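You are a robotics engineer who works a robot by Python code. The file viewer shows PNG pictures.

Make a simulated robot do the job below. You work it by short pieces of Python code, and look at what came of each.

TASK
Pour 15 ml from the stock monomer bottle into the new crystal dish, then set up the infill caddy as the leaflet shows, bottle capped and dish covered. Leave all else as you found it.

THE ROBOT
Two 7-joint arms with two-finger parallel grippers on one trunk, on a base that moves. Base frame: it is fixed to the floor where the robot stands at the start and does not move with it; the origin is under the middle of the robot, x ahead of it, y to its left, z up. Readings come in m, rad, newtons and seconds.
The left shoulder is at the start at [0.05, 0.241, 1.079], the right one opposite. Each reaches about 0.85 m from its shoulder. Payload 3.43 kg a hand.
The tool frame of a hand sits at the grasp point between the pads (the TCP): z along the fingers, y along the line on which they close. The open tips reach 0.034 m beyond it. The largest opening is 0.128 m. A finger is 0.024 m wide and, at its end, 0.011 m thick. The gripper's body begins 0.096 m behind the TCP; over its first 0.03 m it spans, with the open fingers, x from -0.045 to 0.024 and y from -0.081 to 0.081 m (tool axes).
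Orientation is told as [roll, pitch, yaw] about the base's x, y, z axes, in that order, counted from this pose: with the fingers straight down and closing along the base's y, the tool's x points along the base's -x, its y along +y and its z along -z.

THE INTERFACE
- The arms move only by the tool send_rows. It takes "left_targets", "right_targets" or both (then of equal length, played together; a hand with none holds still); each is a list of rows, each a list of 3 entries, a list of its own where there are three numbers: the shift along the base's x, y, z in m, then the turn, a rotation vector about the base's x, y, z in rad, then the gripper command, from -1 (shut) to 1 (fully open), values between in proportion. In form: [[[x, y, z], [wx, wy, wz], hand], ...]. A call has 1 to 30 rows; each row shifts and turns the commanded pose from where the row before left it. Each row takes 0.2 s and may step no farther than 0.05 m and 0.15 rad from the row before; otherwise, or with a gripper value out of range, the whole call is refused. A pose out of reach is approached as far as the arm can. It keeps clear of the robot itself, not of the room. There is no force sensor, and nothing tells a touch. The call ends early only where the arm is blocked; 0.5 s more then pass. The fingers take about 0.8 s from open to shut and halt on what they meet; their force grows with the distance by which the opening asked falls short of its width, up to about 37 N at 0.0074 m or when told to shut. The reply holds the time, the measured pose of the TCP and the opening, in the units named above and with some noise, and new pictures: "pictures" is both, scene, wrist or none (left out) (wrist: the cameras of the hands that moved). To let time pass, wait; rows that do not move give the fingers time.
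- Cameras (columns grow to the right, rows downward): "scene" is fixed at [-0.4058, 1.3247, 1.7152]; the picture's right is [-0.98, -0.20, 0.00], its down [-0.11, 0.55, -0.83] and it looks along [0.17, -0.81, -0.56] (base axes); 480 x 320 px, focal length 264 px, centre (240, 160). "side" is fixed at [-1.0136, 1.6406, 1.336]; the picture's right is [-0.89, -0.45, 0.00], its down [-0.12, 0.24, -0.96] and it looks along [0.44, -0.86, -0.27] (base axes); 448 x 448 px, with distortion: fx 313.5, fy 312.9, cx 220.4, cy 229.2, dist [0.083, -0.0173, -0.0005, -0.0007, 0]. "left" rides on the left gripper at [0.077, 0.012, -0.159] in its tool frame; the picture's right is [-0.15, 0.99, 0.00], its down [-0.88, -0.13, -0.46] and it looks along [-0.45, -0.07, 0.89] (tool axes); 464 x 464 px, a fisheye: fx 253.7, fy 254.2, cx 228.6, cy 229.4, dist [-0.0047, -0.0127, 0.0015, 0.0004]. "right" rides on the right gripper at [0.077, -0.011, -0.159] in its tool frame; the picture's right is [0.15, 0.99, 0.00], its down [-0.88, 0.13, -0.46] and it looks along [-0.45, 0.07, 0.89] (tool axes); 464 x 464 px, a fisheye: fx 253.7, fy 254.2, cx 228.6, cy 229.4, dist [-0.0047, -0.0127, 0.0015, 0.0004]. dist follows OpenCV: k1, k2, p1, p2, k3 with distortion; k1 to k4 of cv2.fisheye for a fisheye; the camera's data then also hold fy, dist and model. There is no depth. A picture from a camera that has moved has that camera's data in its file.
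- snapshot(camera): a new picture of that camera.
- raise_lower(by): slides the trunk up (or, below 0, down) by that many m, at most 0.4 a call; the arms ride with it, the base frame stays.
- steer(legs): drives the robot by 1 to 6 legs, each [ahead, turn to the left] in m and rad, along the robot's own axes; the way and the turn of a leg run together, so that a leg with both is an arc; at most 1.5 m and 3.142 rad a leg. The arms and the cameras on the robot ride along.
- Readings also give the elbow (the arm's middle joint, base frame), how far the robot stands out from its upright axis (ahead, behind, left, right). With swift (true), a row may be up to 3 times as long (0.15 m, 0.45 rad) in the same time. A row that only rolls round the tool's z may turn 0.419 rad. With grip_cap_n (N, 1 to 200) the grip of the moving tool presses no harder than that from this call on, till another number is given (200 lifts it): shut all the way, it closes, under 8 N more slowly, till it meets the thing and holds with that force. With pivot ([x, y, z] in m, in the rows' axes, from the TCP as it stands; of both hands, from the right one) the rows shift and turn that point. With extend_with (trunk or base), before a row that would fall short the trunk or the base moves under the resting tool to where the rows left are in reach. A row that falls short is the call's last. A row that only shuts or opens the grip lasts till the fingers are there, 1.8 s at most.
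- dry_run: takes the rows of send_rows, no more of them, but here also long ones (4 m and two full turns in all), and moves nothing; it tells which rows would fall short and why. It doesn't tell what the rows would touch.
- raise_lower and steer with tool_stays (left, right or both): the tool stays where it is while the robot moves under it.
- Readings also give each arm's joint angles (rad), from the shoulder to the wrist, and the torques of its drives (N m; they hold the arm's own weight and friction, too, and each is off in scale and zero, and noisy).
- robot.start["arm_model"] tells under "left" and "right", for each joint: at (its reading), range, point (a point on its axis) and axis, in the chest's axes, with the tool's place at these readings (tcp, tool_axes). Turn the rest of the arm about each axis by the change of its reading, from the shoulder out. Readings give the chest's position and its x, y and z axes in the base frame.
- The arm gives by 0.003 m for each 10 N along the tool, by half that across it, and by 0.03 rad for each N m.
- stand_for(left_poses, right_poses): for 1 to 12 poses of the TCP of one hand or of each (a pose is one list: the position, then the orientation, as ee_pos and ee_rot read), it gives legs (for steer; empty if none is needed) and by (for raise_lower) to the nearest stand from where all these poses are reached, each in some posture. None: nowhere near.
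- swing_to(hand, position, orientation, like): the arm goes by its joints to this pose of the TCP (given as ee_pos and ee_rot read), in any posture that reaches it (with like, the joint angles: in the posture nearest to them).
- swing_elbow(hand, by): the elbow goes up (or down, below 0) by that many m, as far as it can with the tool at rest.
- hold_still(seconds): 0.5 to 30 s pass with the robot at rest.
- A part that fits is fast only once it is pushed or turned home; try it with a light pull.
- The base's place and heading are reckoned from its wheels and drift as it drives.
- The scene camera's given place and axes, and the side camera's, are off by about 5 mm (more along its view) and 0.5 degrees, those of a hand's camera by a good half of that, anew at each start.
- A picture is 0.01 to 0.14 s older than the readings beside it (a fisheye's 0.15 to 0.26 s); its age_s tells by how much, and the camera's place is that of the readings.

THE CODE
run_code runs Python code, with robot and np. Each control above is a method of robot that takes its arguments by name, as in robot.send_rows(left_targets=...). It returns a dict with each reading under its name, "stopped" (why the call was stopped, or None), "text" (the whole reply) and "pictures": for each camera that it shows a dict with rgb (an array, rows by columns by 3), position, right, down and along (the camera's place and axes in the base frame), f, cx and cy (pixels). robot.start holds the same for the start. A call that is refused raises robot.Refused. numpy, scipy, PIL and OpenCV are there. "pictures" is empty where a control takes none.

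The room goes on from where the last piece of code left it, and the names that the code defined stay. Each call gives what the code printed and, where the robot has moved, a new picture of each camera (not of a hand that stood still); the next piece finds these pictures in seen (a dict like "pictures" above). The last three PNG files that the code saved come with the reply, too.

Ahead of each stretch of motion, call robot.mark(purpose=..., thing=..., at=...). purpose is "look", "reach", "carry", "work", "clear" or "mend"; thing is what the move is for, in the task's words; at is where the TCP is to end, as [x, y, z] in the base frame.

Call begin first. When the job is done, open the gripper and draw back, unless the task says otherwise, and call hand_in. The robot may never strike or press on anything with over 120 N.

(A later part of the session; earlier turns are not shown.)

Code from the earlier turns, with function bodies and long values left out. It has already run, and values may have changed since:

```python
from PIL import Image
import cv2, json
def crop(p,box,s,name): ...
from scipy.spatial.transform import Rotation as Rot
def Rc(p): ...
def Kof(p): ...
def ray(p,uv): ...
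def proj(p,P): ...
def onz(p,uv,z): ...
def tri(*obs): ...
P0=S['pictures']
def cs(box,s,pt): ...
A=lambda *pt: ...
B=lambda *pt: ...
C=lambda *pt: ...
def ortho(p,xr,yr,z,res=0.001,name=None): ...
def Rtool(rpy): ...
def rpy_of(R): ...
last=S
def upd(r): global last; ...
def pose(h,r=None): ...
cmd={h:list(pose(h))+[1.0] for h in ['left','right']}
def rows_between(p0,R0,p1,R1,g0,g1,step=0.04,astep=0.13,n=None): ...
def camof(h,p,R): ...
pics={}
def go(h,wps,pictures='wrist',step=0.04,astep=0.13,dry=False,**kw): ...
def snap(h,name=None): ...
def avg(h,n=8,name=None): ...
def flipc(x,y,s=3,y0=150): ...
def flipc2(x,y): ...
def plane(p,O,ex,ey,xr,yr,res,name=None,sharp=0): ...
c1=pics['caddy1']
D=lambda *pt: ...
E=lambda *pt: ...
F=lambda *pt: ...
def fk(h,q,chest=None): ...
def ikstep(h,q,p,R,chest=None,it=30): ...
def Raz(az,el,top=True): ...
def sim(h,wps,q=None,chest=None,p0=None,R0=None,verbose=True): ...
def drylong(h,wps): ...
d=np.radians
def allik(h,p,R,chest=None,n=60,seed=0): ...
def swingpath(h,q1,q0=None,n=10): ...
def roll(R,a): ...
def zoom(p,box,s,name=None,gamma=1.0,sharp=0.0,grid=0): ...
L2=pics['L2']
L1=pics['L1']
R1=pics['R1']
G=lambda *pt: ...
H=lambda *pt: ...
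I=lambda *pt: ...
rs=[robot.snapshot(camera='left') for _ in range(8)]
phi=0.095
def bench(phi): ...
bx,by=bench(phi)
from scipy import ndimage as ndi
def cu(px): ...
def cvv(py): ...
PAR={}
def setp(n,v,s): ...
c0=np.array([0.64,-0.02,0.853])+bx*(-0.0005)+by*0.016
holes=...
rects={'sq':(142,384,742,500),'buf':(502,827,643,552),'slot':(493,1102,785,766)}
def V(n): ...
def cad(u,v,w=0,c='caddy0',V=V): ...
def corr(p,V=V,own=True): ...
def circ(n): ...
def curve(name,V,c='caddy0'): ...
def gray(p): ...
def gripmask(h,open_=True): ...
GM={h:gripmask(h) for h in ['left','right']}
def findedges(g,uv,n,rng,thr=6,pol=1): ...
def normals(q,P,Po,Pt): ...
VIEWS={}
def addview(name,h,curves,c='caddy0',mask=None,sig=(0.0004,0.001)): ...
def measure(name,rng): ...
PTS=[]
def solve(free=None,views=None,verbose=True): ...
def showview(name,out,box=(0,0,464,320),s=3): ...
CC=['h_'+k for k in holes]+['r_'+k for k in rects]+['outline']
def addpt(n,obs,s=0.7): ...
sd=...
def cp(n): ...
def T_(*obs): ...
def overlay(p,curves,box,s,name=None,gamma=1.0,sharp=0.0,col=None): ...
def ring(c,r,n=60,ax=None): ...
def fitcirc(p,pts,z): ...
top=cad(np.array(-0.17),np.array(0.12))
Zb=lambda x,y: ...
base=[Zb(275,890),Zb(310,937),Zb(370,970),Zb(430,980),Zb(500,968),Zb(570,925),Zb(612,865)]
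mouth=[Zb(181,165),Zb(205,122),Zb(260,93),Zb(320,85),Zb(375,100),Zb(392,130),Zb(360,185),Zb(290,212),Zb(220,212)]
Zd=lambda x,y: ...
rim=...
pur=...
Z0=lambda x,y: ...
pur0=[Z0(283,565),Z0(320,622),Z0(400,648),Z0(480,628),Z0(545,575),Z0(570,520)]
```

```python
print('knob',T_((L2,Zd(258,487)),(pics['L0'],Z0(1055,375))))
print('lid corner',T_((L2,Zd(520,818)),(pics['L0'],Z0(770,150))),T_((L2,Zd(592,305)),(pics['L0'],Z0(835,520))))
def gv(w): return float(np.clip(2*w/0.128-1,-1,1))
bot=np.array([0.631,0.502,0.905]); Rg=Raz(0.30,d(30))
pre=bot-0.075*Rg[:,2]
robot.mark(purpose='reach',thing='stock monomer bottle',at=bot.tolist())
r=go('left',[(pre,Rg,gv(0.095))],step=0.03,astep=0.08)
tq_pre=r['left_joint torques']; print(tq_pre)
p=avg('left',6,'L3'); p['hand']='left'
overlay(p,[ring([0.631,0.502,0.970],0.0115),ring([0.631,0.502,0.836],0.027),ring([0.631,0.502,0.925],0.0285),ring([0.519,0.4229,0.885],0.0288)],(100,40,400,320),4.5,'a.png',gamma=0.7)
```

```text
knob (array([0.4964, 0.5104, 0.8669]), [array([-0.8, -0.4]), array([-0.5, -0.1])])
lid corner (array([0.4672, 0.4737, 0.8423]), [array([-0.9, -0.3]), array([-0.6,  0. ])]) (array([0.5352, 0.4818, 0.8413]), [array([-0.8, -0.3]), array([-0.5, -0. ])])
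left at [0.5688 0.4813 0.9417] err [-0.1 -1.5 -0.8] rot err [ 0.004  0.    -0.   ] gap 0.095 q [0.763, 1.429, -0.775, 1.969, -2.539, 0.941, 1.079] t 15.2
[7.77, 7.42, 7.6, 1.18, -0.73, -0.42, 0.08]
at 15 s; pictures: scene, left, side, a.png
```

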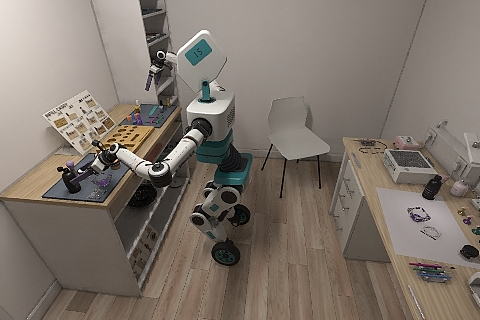

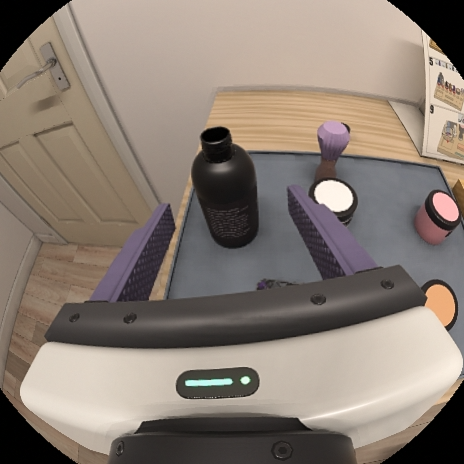

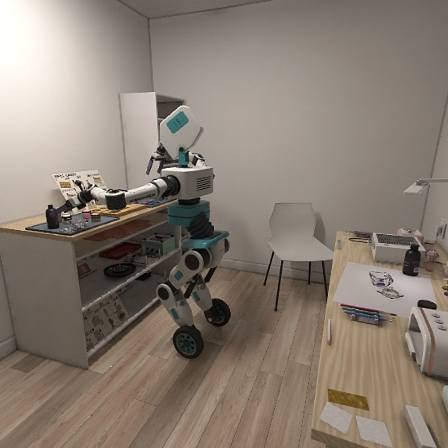

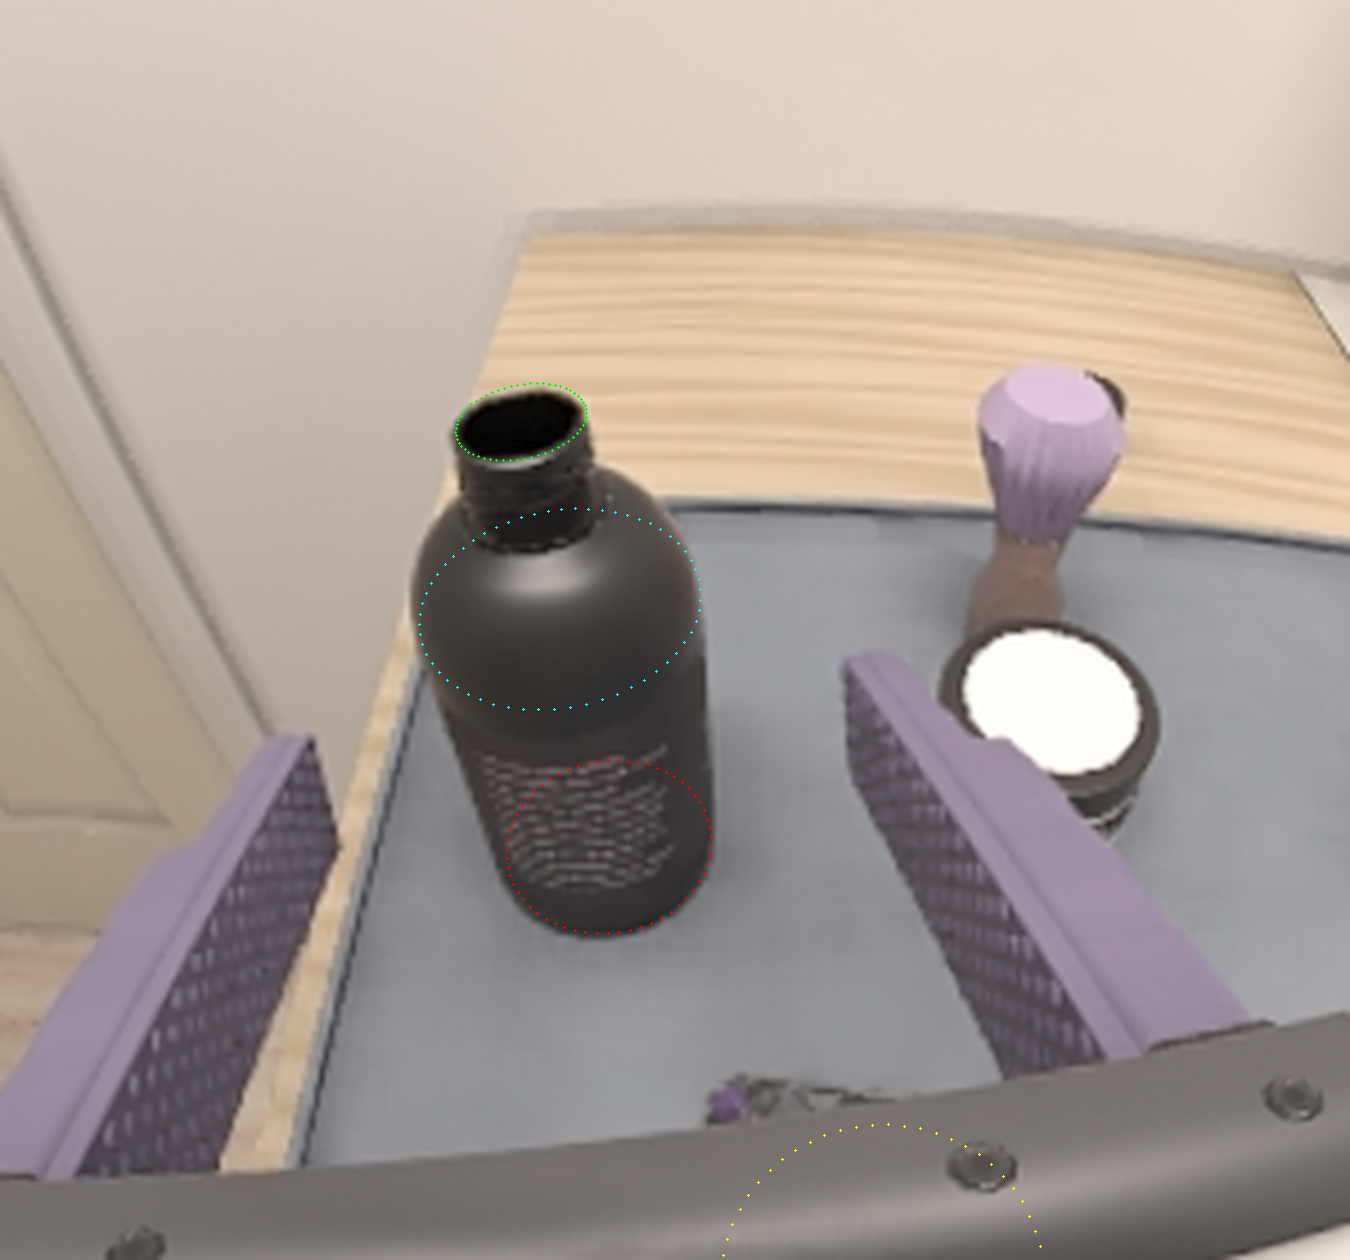

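```python
def densify(prof,ds=0.002,fillet=0.0004):
    prof=np.array(prof,float); out=[]
    segn=[]
    for a,b in zip(prof[:-1],prof[1:]):
        t=(b-a)/np.linalg.norm(b-a); segn.append(np.arctan2(-t[0],t[1]))  # normal angle: (nr,nz)=(cos,sin)
    for i,(a,b) in enumerate(zip(prof[:-1],prof[1:])):
        n=max(1,int(round(np.linalg.norm(b-a)/ds)))
        for k in range(n): out.append(np.r_[a+(b-a)*(k+0.5)/n,segn[i],segn[i]])
        if i+1<len(segn) and segn[i+1]>segn[i]+0.02: out.append(np.r_[b,segn[i],segn[i+1]])
    return np.array(out)
def frame_of(ax):
    ax=np.array(ax,float)/np.linalg.norm(ax); e1=np.cross([0,1.,0] if abs(ax[1])<0.9 else [1.,0,0],ax); e1/=np.linalg.norm(e1); return np.array([e1,np.cross(ax,e1),ax]).T
def lathe_sil(q,prof,c,R,ds=0.002):
    """profile (r,z) from bottom centre to top centre. returns samples (r,z,phi) on the outline, uv, outward normals"""
    D_=densify(prof,ds); cam=R.T@(q['position']-c); rho=np.hypot(*cam[:2]); p0=np.arctan2(cam[1],cam[0]); S_=[]
    for r,z,a0,a1 in D_:
        if a0==a1:
            nr,nz=np.cos(a0),np.sin(a0)
            if abs(nr)<1e-3: continue
            cc=(nr*r+nz*(z-cam[2]))/(nr*rho)
            if abs(cc)<1:
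                for sg in (1,-1): S_.append((r,z,p0+sg*np.arccos(cc),a0))
        else:
            for ph in np.linspace(0,2*np.pi,max(12,int(2*np.pi*r/ds)),endpoint=False):
                a=np.arctan2(-(r-rho*np.cos(ph-p0)),(z-cam[2]))
                for aa in (a,a+np.pi,a-np.pi):
                    if a0<aa<a1: S_.append((r,z,ph,aa))
    S_=np.array(S_); X=lathe_pts(S_,c,R); N=np.stack([np.cos(S_[:,3])*np.cos(S_[:,2]),np.cos(S_[:,3])*np.sin(S_[:,2]),np.sin(S_[:,3])],-1)@R.T
    uv=proj(q,X); tt=np.cross(N,X-q['position']); tt/=np.linalg.norm(tt,axis=1)[:,None]
    t=proj(q,X+1e-4*tt)-uv; t/=np.linalg.norm(t,axis=1)[:,None]; n=np.stack([-t[:,1],t[:,0]],-1); n*=np.sign((n*(proj(q,X+1e-4*N)-uv)).sum(1))[:,None]
    m=np.zeros((464*3,464*3),np.uint8); pr=np.array(prof); rg=[proj(q,ring(c+R[:,2]*z,max(r,1e-5),40,R[:,2])) for r,z in pr]
    for a,b in zip(rg[:-1],rg[1:]): cv2.fillConvexPoly(m,cv2.convexHull((np.clip((np.vstack([a,b])+0.5)*3-0.5,-3000,3000)).round().astype(np.int32)),1)
    o=np.clip(((uv+1.2*n+0.5)*3-0.5).round().astype(int),0,464*3-1); ok=m[o[:,1],o[:,0]]==0
    return S_[ok],uv[ok],n[ok]
def lathe_pts(S_,c,R): return c+np.stack([S_[:,0]*np.cos(S_[:,2]),S_[:,0]*np.sin(S_[:,2]),S_[:,1]],-1)@R.T
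def coledges(p,uv,n,rng,thr=8):
    img=p.get('f32',p['rgb'].astype(np.float32)); s=np.arange(-rng-1,rng+1.01,0.25); t=np.stack([-n[:,1],n[:,0]],-1); g2=0
    for ch in range(3):
        pr=0
        for o in (-0.7,0,0.7):
            pts=uv[:,None]+s[None,:,None]*n[:,None]+o*t[:,None]
            pr=pr+ndi.map_coordinates(img[...,ch],[pts[...,1],pts[...,0]],order=3,mode='nearest')/3
        g2=g2+(ndi.gaussian_filter1d(pr,1.5,axis=1,order=1)*4)**2
    gr=np.sqrt(g2/3); sc=gr*np.exp(-0.5*(s/(rng*1.0))**2); sc[:,:4]=0; sc[:,-4:]=0
    i=sc.argmax(1); k=np.arange(len(uv))
    for _ in range(3):
        i=np.clip(i,2,len(s)-3); i=i+(gr[k,i+1]>gr[k,i])*1-(gr[k,i-1]>gr[k,i])*1
    i=np.clip(i,1,len(s)-2); a,b,c=gr[k,i-1],gr[k,i],gr[k,i+1]; off=s[i]+0.25*np.clip(0.5*(a-c)/np.minimum(a-2*b+c,-1e-6),-1,1)
    return uv+off[:,None]*n,(b>thr)&(abs(off)<rng)
def fingermask(q,h,p,R,gap):
    m=np.ones((464,464),np.uint8)
    for sg in (1,-1):
        for z0,z1,t0,t1 in ((0.035,0.0,0.012,0.016),(0.0,-0.05,0.021,0.024),(-0.05,-0.1,0.024,0.026)):
            X=np.array([[x,sg*(gap/2+y),z] for x in (-0.0135,0.0135) for z,t in ((z0,t0),(z1,t1)) for y in (-0.001,t)])
            cv2.fillConvexPoly(m,cv2.convexHull(proj(q,X@R.T+p).round().astype(np.int32)),0)
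    m=cv2.erode(m,np.ones((3,3),np.uint8))
    poly=[(0,345),(45,322),(58,300),(200,296),(300,284),(400,262),(420,255),(464,330),(464,464),(0,464)] if h=='left' else [(0,330),(28,280),(50,252),(150,276),(260,289),(395,292),(415,322),(464,345),(464,464),(0,464)]
    cv2.fillPoly(m,[np.array(poly)],0)
    yy,xx=np.mgrid[:464,:464]; m[np.hypot(xx-228.6,yy-229.4)>258]=0; m[:3]=0; m[-3:]=0; m[:,:3]=0; m[:,-3:]=0
    return m
def shot(h,name,n=5):
    p=avg(h,n,name); p['hand']=h; p['name']=name; p['tcp'],p['R']=pose(h); p['gap']=last[h+'_finger_gap']
    p['mask']=fingermask(corr(p),h,p['tcp'],p['R'],p['gap']); return p
def fitlathe(ps,prof,c,ax=(0,0,1),sig=(0.01,0.01,0.003,1e-5,1e-5,0.0005),zr=None,rngs=(4,2.5,1.5),out=None,box=None,s=5,own=True,gamma=0.7,thr=8,verbose=True):
    """fit shift (3), tilt (2), radius change (1)"""
    c=np.array(c,float); R=frame_of(ax); x=np.zeros(6); sig=np.array(sig); qs=[corr(p,own=own) for p in ps]
    def geo(x): return c+x[:3],R@Rot.from_rotvec([x[3],x[4],0]).as_matrix(),x[5]
    for rng in rngs:
        cc,RR,dr=geo(x); ob=[]
        pf=[(r+dr if r>0 else 0,z) for r,z in prof]
        for p,q in zip(ps,qs):
            S_,uv,n=lathe_sil(q,pf,cc,RR); S_[:,0]-=dr
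            ii=np.clip(uv.round().astype(int),0,463); ok=p.get('mask',GM[p['hand']])[ii[:,1],ii[:,0]]>0
            if zr: ok&=np.any([(S_[:,1]>=a)&(S_[:,1]<=b) for a,b in zr],0)
            e,good=coledges(p,uv,n,rng,thr); ok&=good; ob.append((S_[ok],e[ok],n[ok]))
        def f(x):
            cc,RR,dr=geo(x)
            return np.concatenate([((proj(q,lathe_pts(S_+[dr,0,0,0],cc,RR))-e)*n).sum(1)/0.4 for q,(S_,e,n) in zip(qs,ob) if len(S_)])
        for it in range(4):
            r0=f(x); J=np.stack([(f(x+1e-6*np.eye(6)[j])-r0)/1e-6 for j in range(6)],1); w=1/(1+(r0/(1.5 if it else 5))**2)
            Hs=J.T@(J*w[:,None])+np.diag(1/sig**2); x=x-np.linalg.solve(Hs,J.T@(w*r0)+x/sig**2)
    cc,RR,dr=geo(x); sd=np.sqrt(np.diag(np.linalg.inv(Hs)))
    if verbose: print('lathe c',cc.round(4),'ax',RR[:,2].round(3),'dr',round(dr*1000,2),'sd mm',(sd*1000).round(1),'n',len(r0),'med px',round(float(np.median(abs(f(x))))*0.4,2))
    if out:
        ims=[]
        for p,q,(S_,e,n) in zip(ps,qs,ob):
            _,uv,_=lathe_sil(q,[(r+dr if r>0 else 0,z) for r,z in prof],cc,RR)
            lo=np.clip(uv.min(0)-15,0,440).astype(int); hi=np.clip(uv.max(0)+15,20,464).astype(int); b=(lo[0],lo[1],hi[0],hi[1]); sc=min(8,max(1,int(600/(hi[1]-lo[1]))))
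            im=zoom(p,b,sc,gamma=gamma)
            for a in (uv+0.5-lo)*sc: cv2.circle(im,(int(a[0]),int(a[1])),1,(0,255,0),-1)
            for a in (e+0.5-lo)*sc: cv2.circle(im,(int(a[0]),int(a[1])),1,(255,0,0),-1)
            ims.append(im)
        hh=max(i.shape[0] for i in ims); Image.fromarray(np.hstack([np.pad(i,((0,hh-i.shape[0]),(0,4),(0,0))) for i in ims])).save(out)
    return cc,RR[:,2],dr
L3=shot('left','L3'); addview('L3','left',['disc_pink','disc_white'],mask=L3['mask'])
for rng in (2,1.2):
    measure('L3',rng); sd=solve(verbose=False)
print(V('cam_left')*1000,V('pic_L3')*1000,V('caddy0'))
BOT=[(0,0),(0.025,0),(0.0277,0.002),(0.0285,0.005),(0.0285,0.093),(0.0277,0.099),(0.0255,0.105),(0.022,0.110),(0.017,0.114),(0.012,0.1165),(0.0115,0.117),(0.0115,0.136),(0,0.136)]
cb,ab,dr=fitlathe([L2,L3,c1],BOT,[0.631,0.502,0.833],out='a.png')
Image.fromarray((zoom(L3,(0,100,464,330),2)*np.repeat(np.repeat(0.5+0.5*L3['mask'][100:330],2,0),2,1)[...,None]).astype(np.uint8)).save('b.png')
```

```text
[-0.3483  1.2078  0.6748  1.3485  3.0397  1.2363] [ 0.0405 -0.432  -0.2305  0.5835  0.4502 -0.7151] [ 0.6549 -0.0159  0.8583  0.0975]
lathe c [0.6292 0.5021 0.8364] ax [-0. -0.  1.] dr -0.14 sd mm [0.1 0.1 0.1 0.  0.  0. ] n 540 med px 0.3
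at 15 s; pictures: a.png, b.png
```

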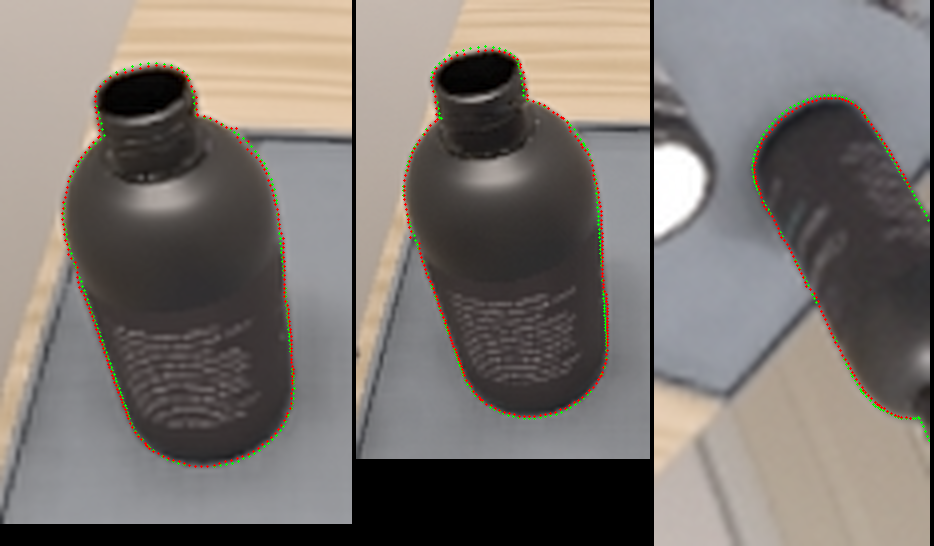

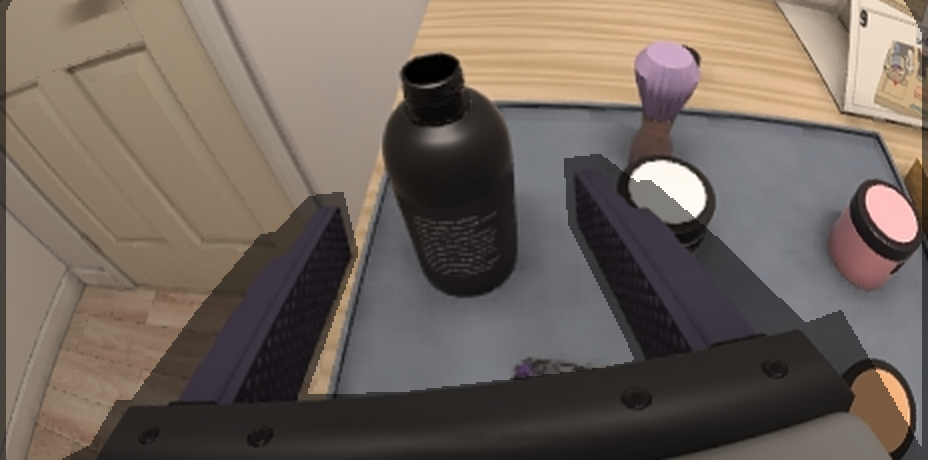

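```python
BOT=[(0,0),(0.025,0),(0.0276,0.002),(0.0284,0.005),(0.0284,0.094),(0.0276,0.100),(0.0254,0.106),(0.022,0.111),(0.017,0.115),(0.012,0.1175),(0.0115,0.118),(0.0115,0.135),(0,0.135)]
bot=np.array([0.6298,0.502,0.905])
r=go('left',[(bot,Rg,gv(0.085))],step=0.025)
print(r['left_joint torques'])
def grip(h,g,cap=None,pictures='wrist'):
    kw={} if cap is None else {'grip_cap_n':cap}
    r=upd(robot.send_rows(**{h+'_targets':[[[0,0,0],[0,0,0],float(g)]]},pictures=pictures,**kw)); cmd[h][2]=g
    print(h,'grip',r[h+'_finger_gap'],r['stopped'],r[h+'_ee_pos'],'t',r['t']); return r
r=grip('left',-1,30)
L4=shot('left','L4')
cb,ab,dr=fitlathe([L4],BOT,[0.6298,0.502,0.835],sig=(0.003,0.003,0.001,0.02,0.02,0.0002),out='a.png')
print(r['left_joint torques'])
```

```text
left at [0.6276 0.5001 0.9049] err [-2.2 -1.9 -0.1] rot err [ 0.003  0.003 -0.   ] gap 0.0849 q [0.799, 1.22, -0.796, 1.684, -2.58, 0.862, 0.932] t 16.2
[10.11, 7.69, 8.12, 1.72, -0.65, -0.42, 0.1]
left grip 0.0552 None [0.6276, 0.5023, 0.9052] t 17.5
lathe c [0.6294 0.5018 0.8355] ax [-0.006 -0.004  1.   ] dr 0.34 sd mm [0.3 0.1 0.7 1.9 4.4 0.1] n 130 med px 0.25
[9.62, 7.16, 7.26, 1.51, -0.27, -0.39, -0.01]
at 18 s; pictures: scene, left, side, a.png
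```

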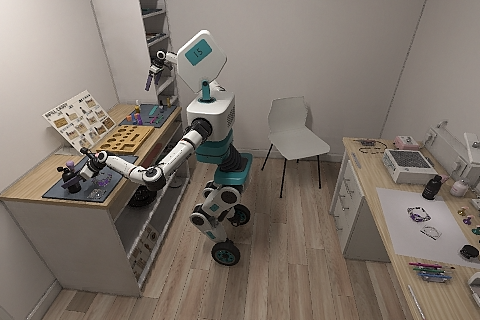

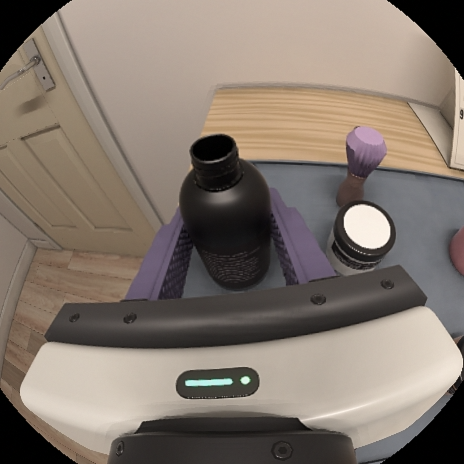

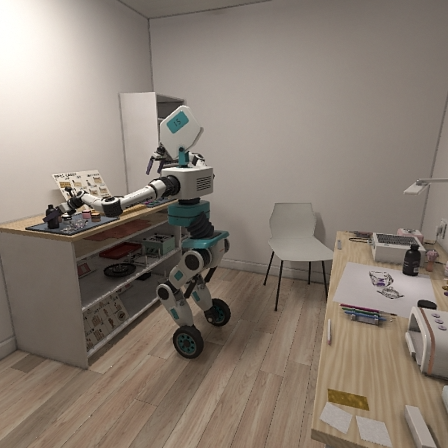

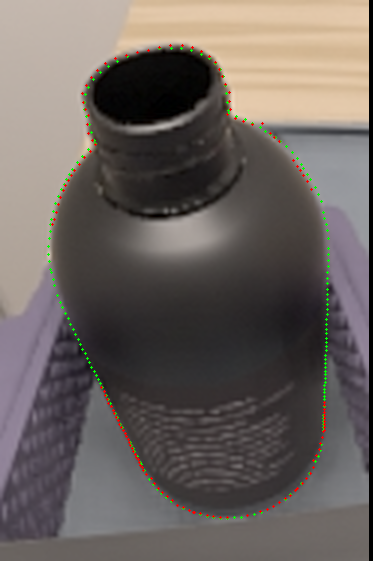

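```python
pm,Rm=pose('left')
b_t=Rm.T@(np.array([0.6295,0.5019,0.835])-pm); a_t=Rm.T@np.array([0,0,1.])
print(b_t,a_t)
DISH=np.array([0.519,0.4229,0.885])
def Rz(a): return Rot.from_rotvec([0,0,a]).as_matrix()
from scipy.optimize import brentq
def pourR(th,az=0.0):
    R0=Rz(az-0.30)@Rg
    psi=brentq(lambda s:(roll(R0,s)@a_t)[2]-np.cos(th),0.02,2.8)
    return roll(R0,psi),psi
def lip_t(R):
    a=R@a_t; dn=-(np.array([0,0,1.])-a*a[2]); dn/=np.linalg.norm(dn)
    return b_t+0.135*a_t+R.T@dn*0.0108
botpts=np.vstack([ring(b_t+a_t*z,r,24,a_t) for r,z,_,_ in densify(BOT,0.004) if r>0.005])
def grippts(gap):
    P=[[x,sg*(gap/2+y),z] for sg in (1,-1) for x in (-0.012,0.012) for z,t in ((0.034,0.011),(0.01,0.012),(0,0.018),(-0.03,0.02),(-0.06,0.02),(-0.09,0.022)) for y in (0,t)]
    P+=[[x,y,z] for x in (-0.045,-0.01,0.024) for y in np.linspace(-0.081,0.081,9) for z in (-0.096,-0.126)]
    P+=[[x,y,z] for x in (-0.05,0.0,0.04) for y in np.linspace(-0.085,0.085,5) for z in (-0.15,-0.18)]
    P+=[[x,y,z] for x in (0.06,0.10) for y in (-0.035,0.035) for z in (-0.14,-0.19)]
    return np.array(P)
def dbox(P,c,h,yaw=0):
    Q=np.abs((P-np.array(c))@Rz(yaw))-np.array(h); return (np.linalg.norm(np.maximum(Q,0),axis=1)+np.minimum(Q.max(1),0)).min()
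def dcyl(P,c,r,z1):
    a=np.hypot(P[:,0]-c[0],P[:,1]-c[1])-r; b=P[:,2]-z1; return (np.hypot(np.maximum(a,0),np.maximum(b,0))+np.minimum(np.maximum(a,b),0)).min()
def clear(p,R):
    P=np.vstack([botpts,grippts(0.056)])@R.T+p
    return dict(mat=P[:,2].min()-0.839,dish=dbox(P,[0.519,0.4229,0.86],[0.036,0.036,0.026],0.02),lid=min(dbox(P,[0.497,0.51,0.84],[0.035,0.035,0.008],0.1),dcyl(P,[0.497,0.51],0.028,0.858),dcyl(P,[0.497,0.51],0.009,0.873)),white=dcyl(P,[0.6545,0.395],0.028,0.887))
def pourpose(thd,az=0.0,back=0.006):
    R,psi=pourR(d(thd),az); a=R@a_t; hd=np.r_[a[:2],0]/np.linalg.norm(a[:2])
    zl=np.interp(thd,[35,45,55,65,75,85,95,110],[0.976,0.957,0.940,0.927,0.917,0.907,0.901,0.899])
    lip=np.r_[DISH[:2],zl]-hd*back
    return lip-R@lip_t(R),R
for th in (35,45,55,65,75,85,95,105):
    p_,R_=pourpose(th); q=camof('left',p_,R_)
    v=q['position']-(DISH-[0,0,0.03])
    print(th,p_.round(3),{k:round(v_*1000) for k,v_ in clear(p_,R_).items()},'dish px',proj(q,DISH-[0,0,0.03]).round(),'dist',np.linalg.norm(v).round(3),'elev',np.degrees(np.arcsin(v[2]/np.linalg.norm(v))).round())
# volume held against tilt, true inner shape and plain cylinder
def vhold(thd,prof):
    th=d(thd); zs=np.arange(0.00025,0.135,0.0005); r=prof(zs); rl=prof(np.array([0.1349]))[0]
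    x=np.clip(((0.135-zs)*np.cos(th)-rl*np.sin(th))/np.sin(th)/np.maximum(r,1e-9),-1,1)
    return (r**2*(np.arccos(-x)+x*np.sqrt(1-x*x))).sum()*0.0005*1e6
BP=np.array(BOT[1:-1]); inner=lambda z:np.where(z<0.002,0,np.interp(z,BP[:,1],BP[:,0])-0.0012)
print([(t,round(vhold(t,inner))) for t in range(10,112,5)])
W=[(bot+[0,0,0.04],roll(Rg,0.1))]+[pourpose(t) for t in (35,55,75,95,105)]
sim('left',W); print(drylong('left',W))
```

```text
[-0.0599  0.0011  0.0367] [ 0.8649 -0.002  -0.5019]
35 [0.527 0.475 0.93 ] {'mat': 18, 'dish': -3, 'lid': 1, 'white': 87} dish px [331. 217.] dist 0.224 elev 63.0
45 [0.532 0.482 0.92 ] {'mat': 12, 'dish': -4, 'lid': -1, 'white': 89} dish px [337. 191.] dist 0.206 elev 60.0
55 [0.538 0.486 0.913] {'mat': 11, 'dish': -3, 'lid': 9, 'white': 91} dish px [336. 166.] dist 0.191 elev 56.0
65 [0.544 0.488 0.911] {'mat': 17, 'dish': 5, 'lid': 12, 'white': 87} dish px [329. 143.] dist 0.179 elev 52.0
75 [0.55  0.488 0.912] {'mat': 22, 'dish': 3, 'lid': 13, 'white': 80} dish px [319. 123.] dist 0.17 elev 49.0
85 [0.556 0.484 0.914] {'mat': 23, 'dish': 0, 'lid': 18, 'white': 70} dish px [302. 107.] dist 0.161 elev 45.0
95 [0.562 0.477 0.919] {'mat': 28, 'dish': 1, 'lid': 26, 'white': 60} dish px [286.  95.] dist 0.156 elev 42.0
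105 [0.568 0.466 0.929] {'mat': 41, 'dish': 7, 'lid': 40, 'white': 52} dish px [269.  82.] dist 0.155 elev 40.0
[(10, 258), (15, 258), (20, 257), (25, 257), (30, 257), (35, 256), (40, 256), (45, 254), (50, 250), (55, 245), (60, 237), (65, 227), (70, 211), (75, 184), (80, 146), (85, 105), (90, 66), (95, 31), (100, 11), (105, 4), (110, 1)]
[0.6298 0.502  0.945 ] [ 0.9   1.23 -0.81  1.69 -2.49  0.92  0.76] err 0.0 elbow [0.15 0.53 1.02]
[0.5274 0.4753 0.9298] [ 0.74  1.72 -0.94  2.01 -2.28  0.43  0.14] err 0.0 elbow [0.04 0.55 1.11]
[0.5378 0.4863 0.9128] [ 0.68  1.68 -0.92  1.94 -2.3   0.39 -0.3 ] err 0.0 elbow [0.05 0.55 1.1 ]
[0.55   0.4877 0.9122] [ 0.65  1.63 -0.86  1.89 -2.25  0.41 -0.8 ] err 0.0 elbow [0.06 0.55 1.09]
[0.5624 0.4772 0.9192] [ 0.66  1.57 -0.81  1.88 -2.23  0.48 -1.32] err 0.0 elbow [0.07 0.55 1.08]
[0.568  0.4661 0.9287] [ 0.69  1.54 -0.79  1.9  -2.23  0.55 -1.61] err 0.0 elbow [0.08 0.55 1.07]
every row is in reach
at 18 s; pictures: scene, side
```

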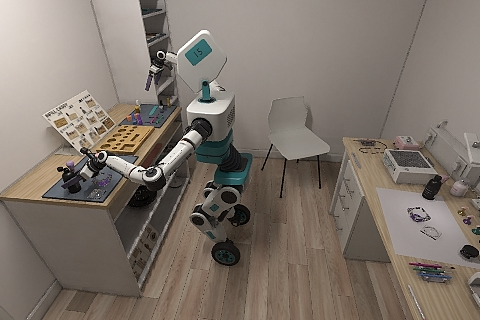

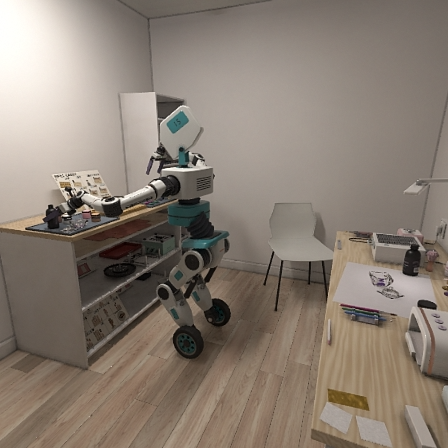

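```python
def pourpose(thd,az=0.0,back=0.007):
    R,psi=pourR(d(thd),az); a=R@a_t; hd=np.r_[a[:2],0]/np.linalg.norm(a[:2])
    zl=np.interp(thd,[25,35,45,55,65,75,85,95,110],[1.005,0.990,0.971,0.953,0.936,0.924,0.916,0.909,0.902])
    lip=np.r_[DISH[:2],zl]-hd*back
    return lip-R@lip_t(R),R
for th in range(30,106,5):
    print(th,{k:round(v_*1000) for k,v_ in clear(*pourpose(th)).items()})
p40,R40=pourpose(40)
W=[(bot+[-0.005,0,0.03],Rg,None),((0.585,0.495,0.952),roll(Rz(-0.13)@Rg,0.3),None),(p40,R40,None)]
pp,RR=cmd['left'][:2]
for w in W:
    rv=Rot.from_matrix(w[1]@RR.T).as_rotvec()
    print([round(1000*min(clear(pp+(np.array(w[0])-pp)*s,Rot.from_rotvec(rv*s).as_matrix()@RR).values())) for s in np.linspace(0,1,6)]); pp,RR=np.array(w[0]),w[1]
robot.mark(purpose='carry',thing='stock monomer bottle',at=p40.tolist())
r=go('left',W,step=0.015,astep=0.07)
print(r['left_joint torques'])
L5=shot('left','L5',8)
overlay(L5,[ring(DISH,0.0288),ring([0.5205,0.4231,0.85],0.0225)],(160,90,400,290),5.5,'a.png',sharp=0.4)
```

```text
30 {'mat': 35, 'dish': 12, 'lid': 10, 'white': 91}
35 {'mat': 32, 'dish': 11, 'lid': 8, 'white': 90}
40 {'mat': 29, 'dish': 5, 'lid': 10, 'white': 90}
45 {'mat': 26, 'dish': 9, 'lid': 10, 'white': 90}
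50 {'mat': 25, 'dish': 3, 'lid': 13, 'white': 91}
55 {'mat': 24, 'dish': 0, 'lid': 18, 'white': 91}
60 {'mat': 25, 'dish': 4, 'lid': 23, 'white': 92}
65 {'mat': 26, 'dish': 8, 'lid': 21, 'white': 90}
70 {'mat': 29, 'dish': 12, 'lid': 20, 'white': 87}
75 {'mat': 29, 'dish': 10, 'lid': 20, 'white': 84}
80 {'mat': 30, 'dish': 10, 'lid': 23, 'white': 80}
85 {'mat': 32, 'dish': 9, 'lid': 27, 'white': 75}
90 {'mat': 34, 'dish': 9, 'lid': 30, 'white': 70}
95 {'mat': 36, 'dish': 9, 'lid': 32, 'white': 65}
100 {'mat': 41, 'dish': 10, 'lid': 37, 'white': 60}
105 {'mat': 46, 'dish': 11, 'lid': 44, 'white': 56}
[-4, 2, 8, 14, 20, 26]
[26, 28, 30, 33, 34, 31]
[31, 27, 24, 19, 9, 5]
left at [0.5303 0.4803 0.9394] err [0.4 0.5 0.8] rot err [-0.003 -0.005  0.006] gap 0.0552 q [0.702, 1.726, -0.881, 1.995, -2.231, 0.426, 0.0] t 21.5
[6.19, 8.75, 8.56, -0.54, -0.29, -0.71, 0.01]
at 22 s; pictures: scene, left, side, a.png
```

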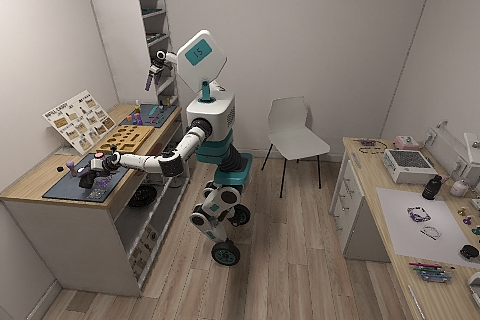

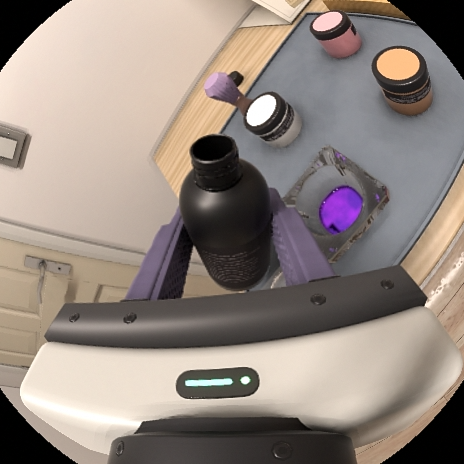

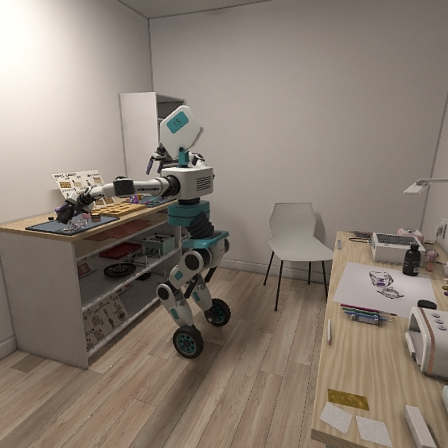

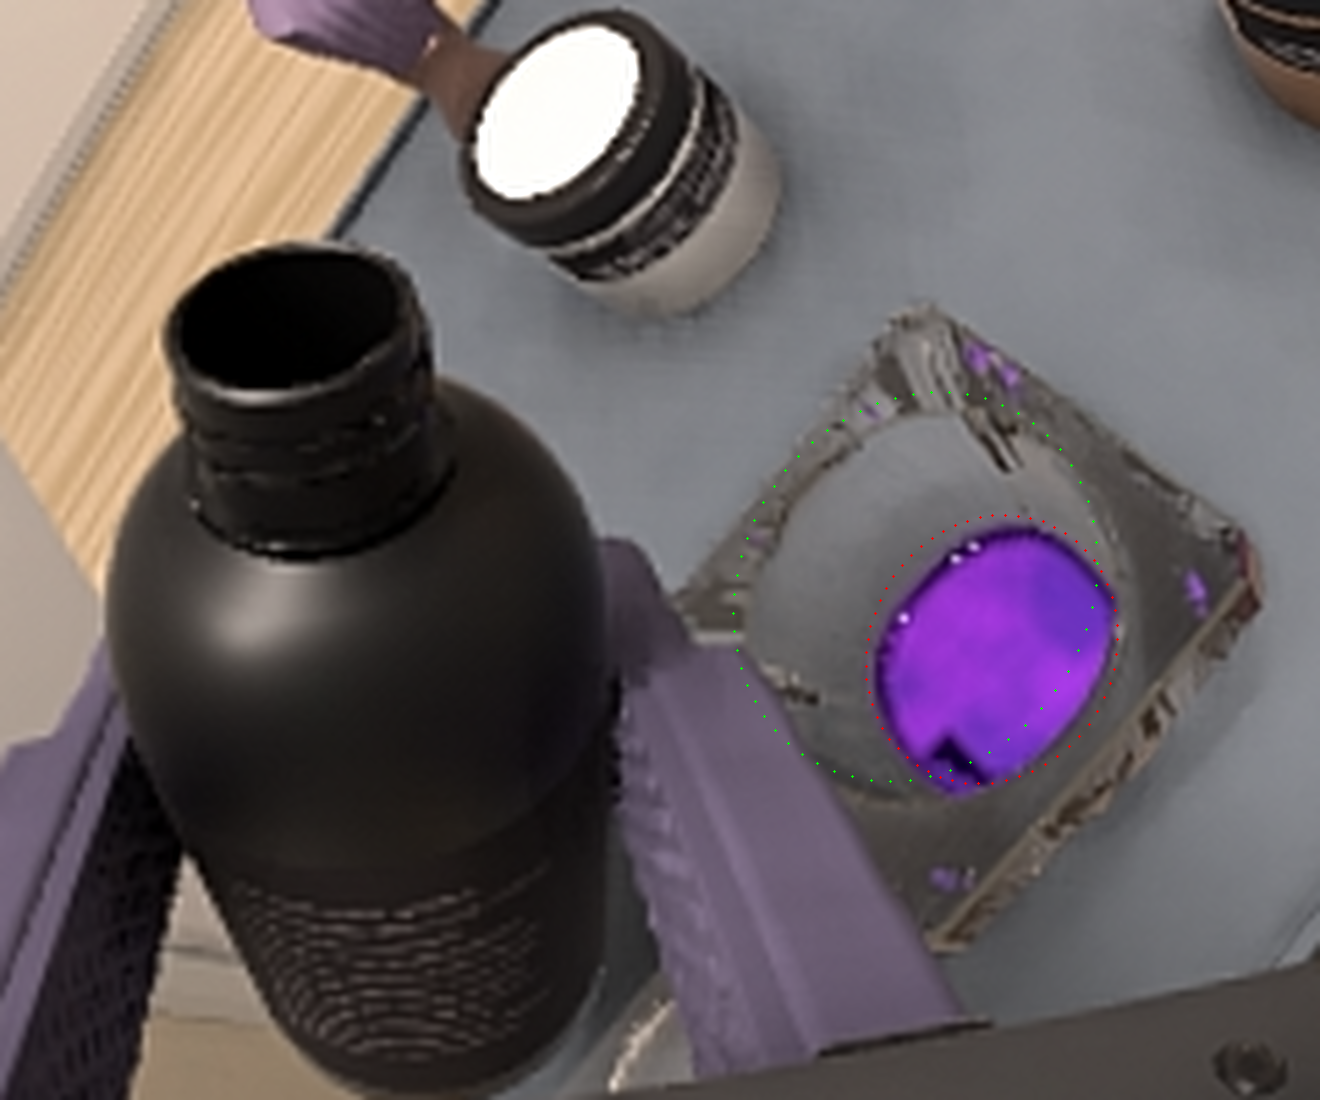

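```python
addview('L5','left',['disc_pink','disc_white','disc_orange'],mask=L5['mask'])
for rng in (2.5,1.2):
    measure('L5',rng); sd=solve(verbose=False)
print(V('cam_left')*1000,V('pic_L5')*1000,V('caddy0'),V('disc_white'))
im=[plane(cp(n),np.array([0.519,0.4229,z]),np.array([0,-1.,0]),np.array([1.,0,0]),(-0.05,0.05),(-0.05,0.05),0.0002,sharp=0.4) for z in (0.878,0.846) for n in ('L2','L5','L0')]
Image.fromarray(np.vstack([np.hstack(im[:3]),np.hstack(im[3:])])).save('a.png')
```

```text
[-1.8972  0.4239  1.6182 -0.6348  5.1989  0.803 ] [-0.7081 -0.4538  0.2538 -0.2378 -0.37   -1.7051] [ 0.6552 -0.0159  0.8573  0.0976] [0.655  0.3963 0.8849 0.0212]
at 22 s; pictures: a.png
```

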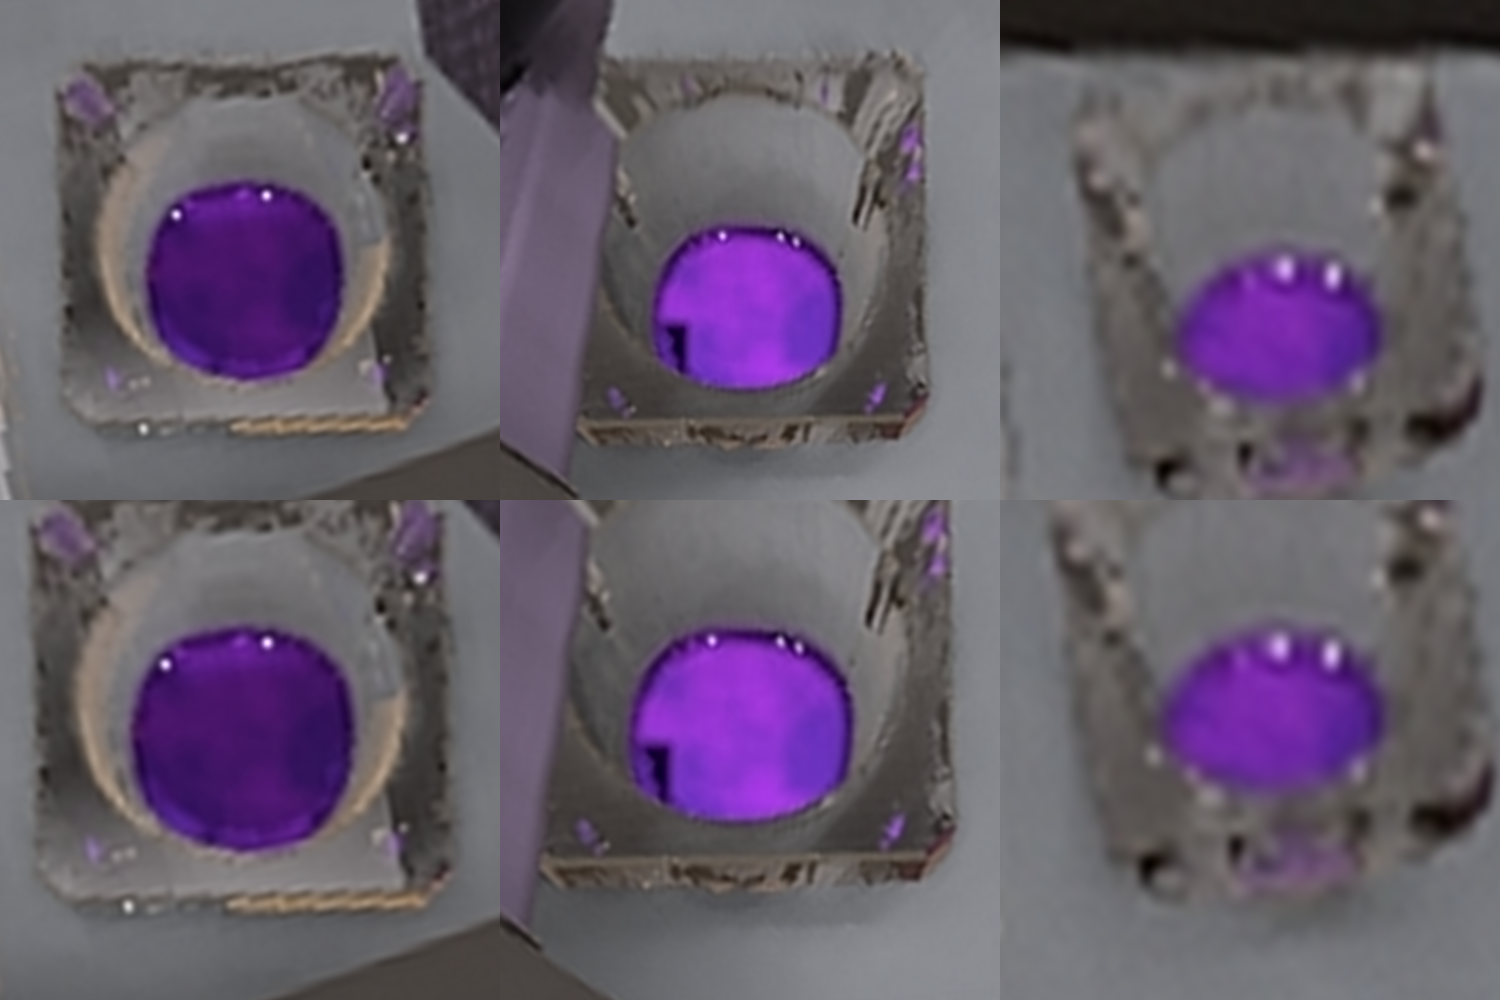

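```python
PAR['pic_L5'][2]*=3; solve(verbose=False); print(V('cam_left')*1000,V('caddy0'))
DISH=np.array([0.5205,0.4238,0.879])
def pourpose(thd,az=0.0,back=0.007):
    R,psi=pourR(d(thd),az); a=R@a_t; hd=np.r_[a[:2],0]/np.linalg.norm(a[:2])
    zl=np.interp(thd,[25,35,45,55,65,75,85,95,110],[1.005,0.989,0.972,0.955,0.935,0.921,0.912,0.905,0.898])
    lip=np.r_[DISH[:2],zl]-hd*back
    return lip-R@lip_t(R),R
import time, io, contextlib
PL=[]
def dishpatch(p):
    q=corr(p,own=False); return plane(q,np.array([DISH[0],DISH[1],0.85]),np.array([0,-1.,0]),np.array([1.,0,0]),(-0.035,0.035),(-0.025,0.07),0.0007).astype(np.float32)
def tilt_to(th,n=None,keep=True):
    p_,R_=pourpose(th)
    with contextlib.redirect_stdout(io.StringIO()):
        r=go('left',[(p_,R_,None) if n is None else (p_,R_,None,n)],step=0.01,astep=0.04)
    assert not r['stopped'],r['text']
    p=r['pictures']['left']; p['hand']='left'; p['th']=float(np.degrees(np.arccos((pose('left')[1]@a_t)[2]))); p['cmd']=th; p['t']=r['t']; p['tcp'],p['R']=pose('left')
    if keep: PL.append(p)
    return p
def score(a,b):
    A_,B_=[cv2.GaussianBlur(dishpatch(x),(0,0),1.2) for x in (a,b)]
    yy,xx=np.mgrid[:A_.shape[0],:A_.shape[1]]; m=(abs(xx-50)<24)&(yy>45)&(yy<115)
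    df=np.abs(A_-B_).max(2)[m]; return int((df>22).sum()),round(float(df.mean()),1)
def montage(ps,name,s=3,gamma=0.8):
    ims=[]
    for p in ps:
        im=zoom(p,(180,70,390,240),s,gamma=gamma); cv2.putText(im,'%.1f t%.1f'%(p['th'],p['t']),(5,22),0,0.7,(255,0,0),2); ims.append(im)
    if len(ims)%2 and len(ims)>1: ims.append(ims[0]*0)
    Image.fromarray(ims[0] if len(ims)==1 else np.vstack([np.hstack(ims[i:i+2]) for i in range(0,len(ims),2)])).save(name)
robot.mark(purpose='work',thing='pour 15 ml from the stock monomer bottle into the crystal dish',at=pourpose(80)[0].tolist())
for th in (50,55):
    p=tilt_to(th); print(th,p['th'],p['t'],score(PL[-2],p) if len(PL)>1 else '')
montage(PL[-2:],'a.png')
```

```text
[-0.9377  0.7408  1.0461  0.2179  4.3121  1.3777] [ 0.655  -0.0159  0.8581  0.0974]
50 49.89993407735988 23.1 
55 55.01550792264164 24.0 (98, 5.9)
at 24 s; pictures: scene, left, side, a.png
```

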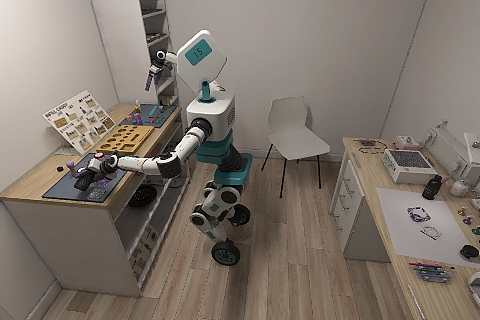

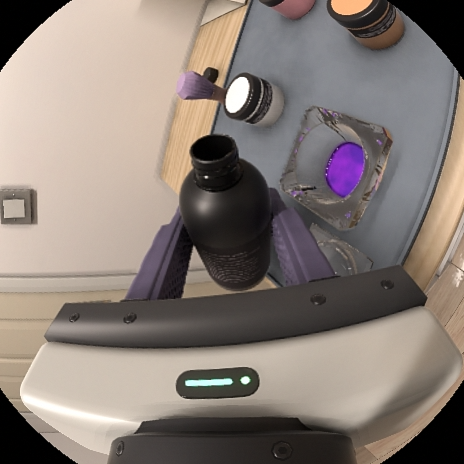

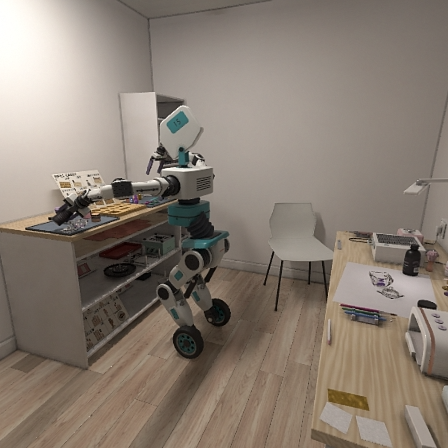

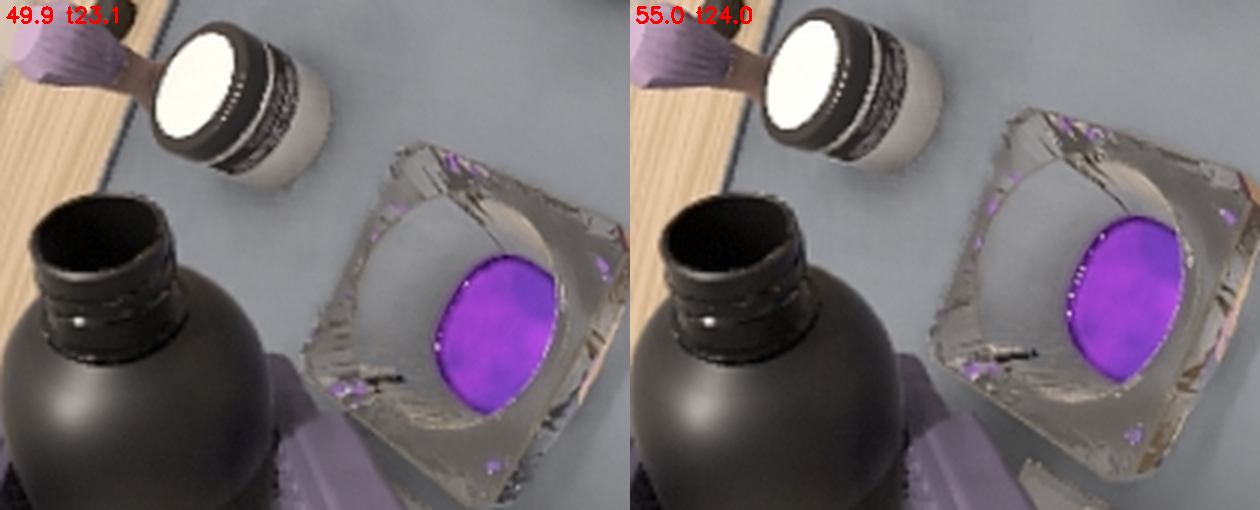

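```python
def corridor(p):
    q=corr(p,own=False); lip=p['tcp']+p['R']@lip_t(p['R']); a=p['R']@a_t; hd=np.r_[a[:2],0]/np.linalg.norm(a[:2])
    return plane(q,lip,hd,np.array([0,0,1.]),(-0.008,0.02),(-0.028,0.004),0.0006).astype(np.float32)
def score2(a,b):
    df=np.abs(cv2.GaussianBlur(corridor(a),(0,0),1)-cv2.GaussianBlur(corridor(b),(0,0),1)).max(2); return int((df>15).sum()),round(float(df.mean()),1)
def steps(ths,lim=(120,120)):
    n0=len(PL)
    for th in ths:
        p=tilt_to(th); s1,s2=score(PL[-2],p),score2(PL[-2],p); print(th,round(p['th'],2),p['t'],s1,s2)
        if s1[0]>lim[0] or s2[0]>lim[1]:
            print('CHANGE'); return False,n0
    return True,n0
ok,n0=steps([58,60.5,62.5,64])
montage(PL[-2:],'a.png')
```

```text
58 57.95 24.8 (71, 7.8) (552, 10.9)
CHANGE
at 25 s; pictures: scene, left, side, a.png
```

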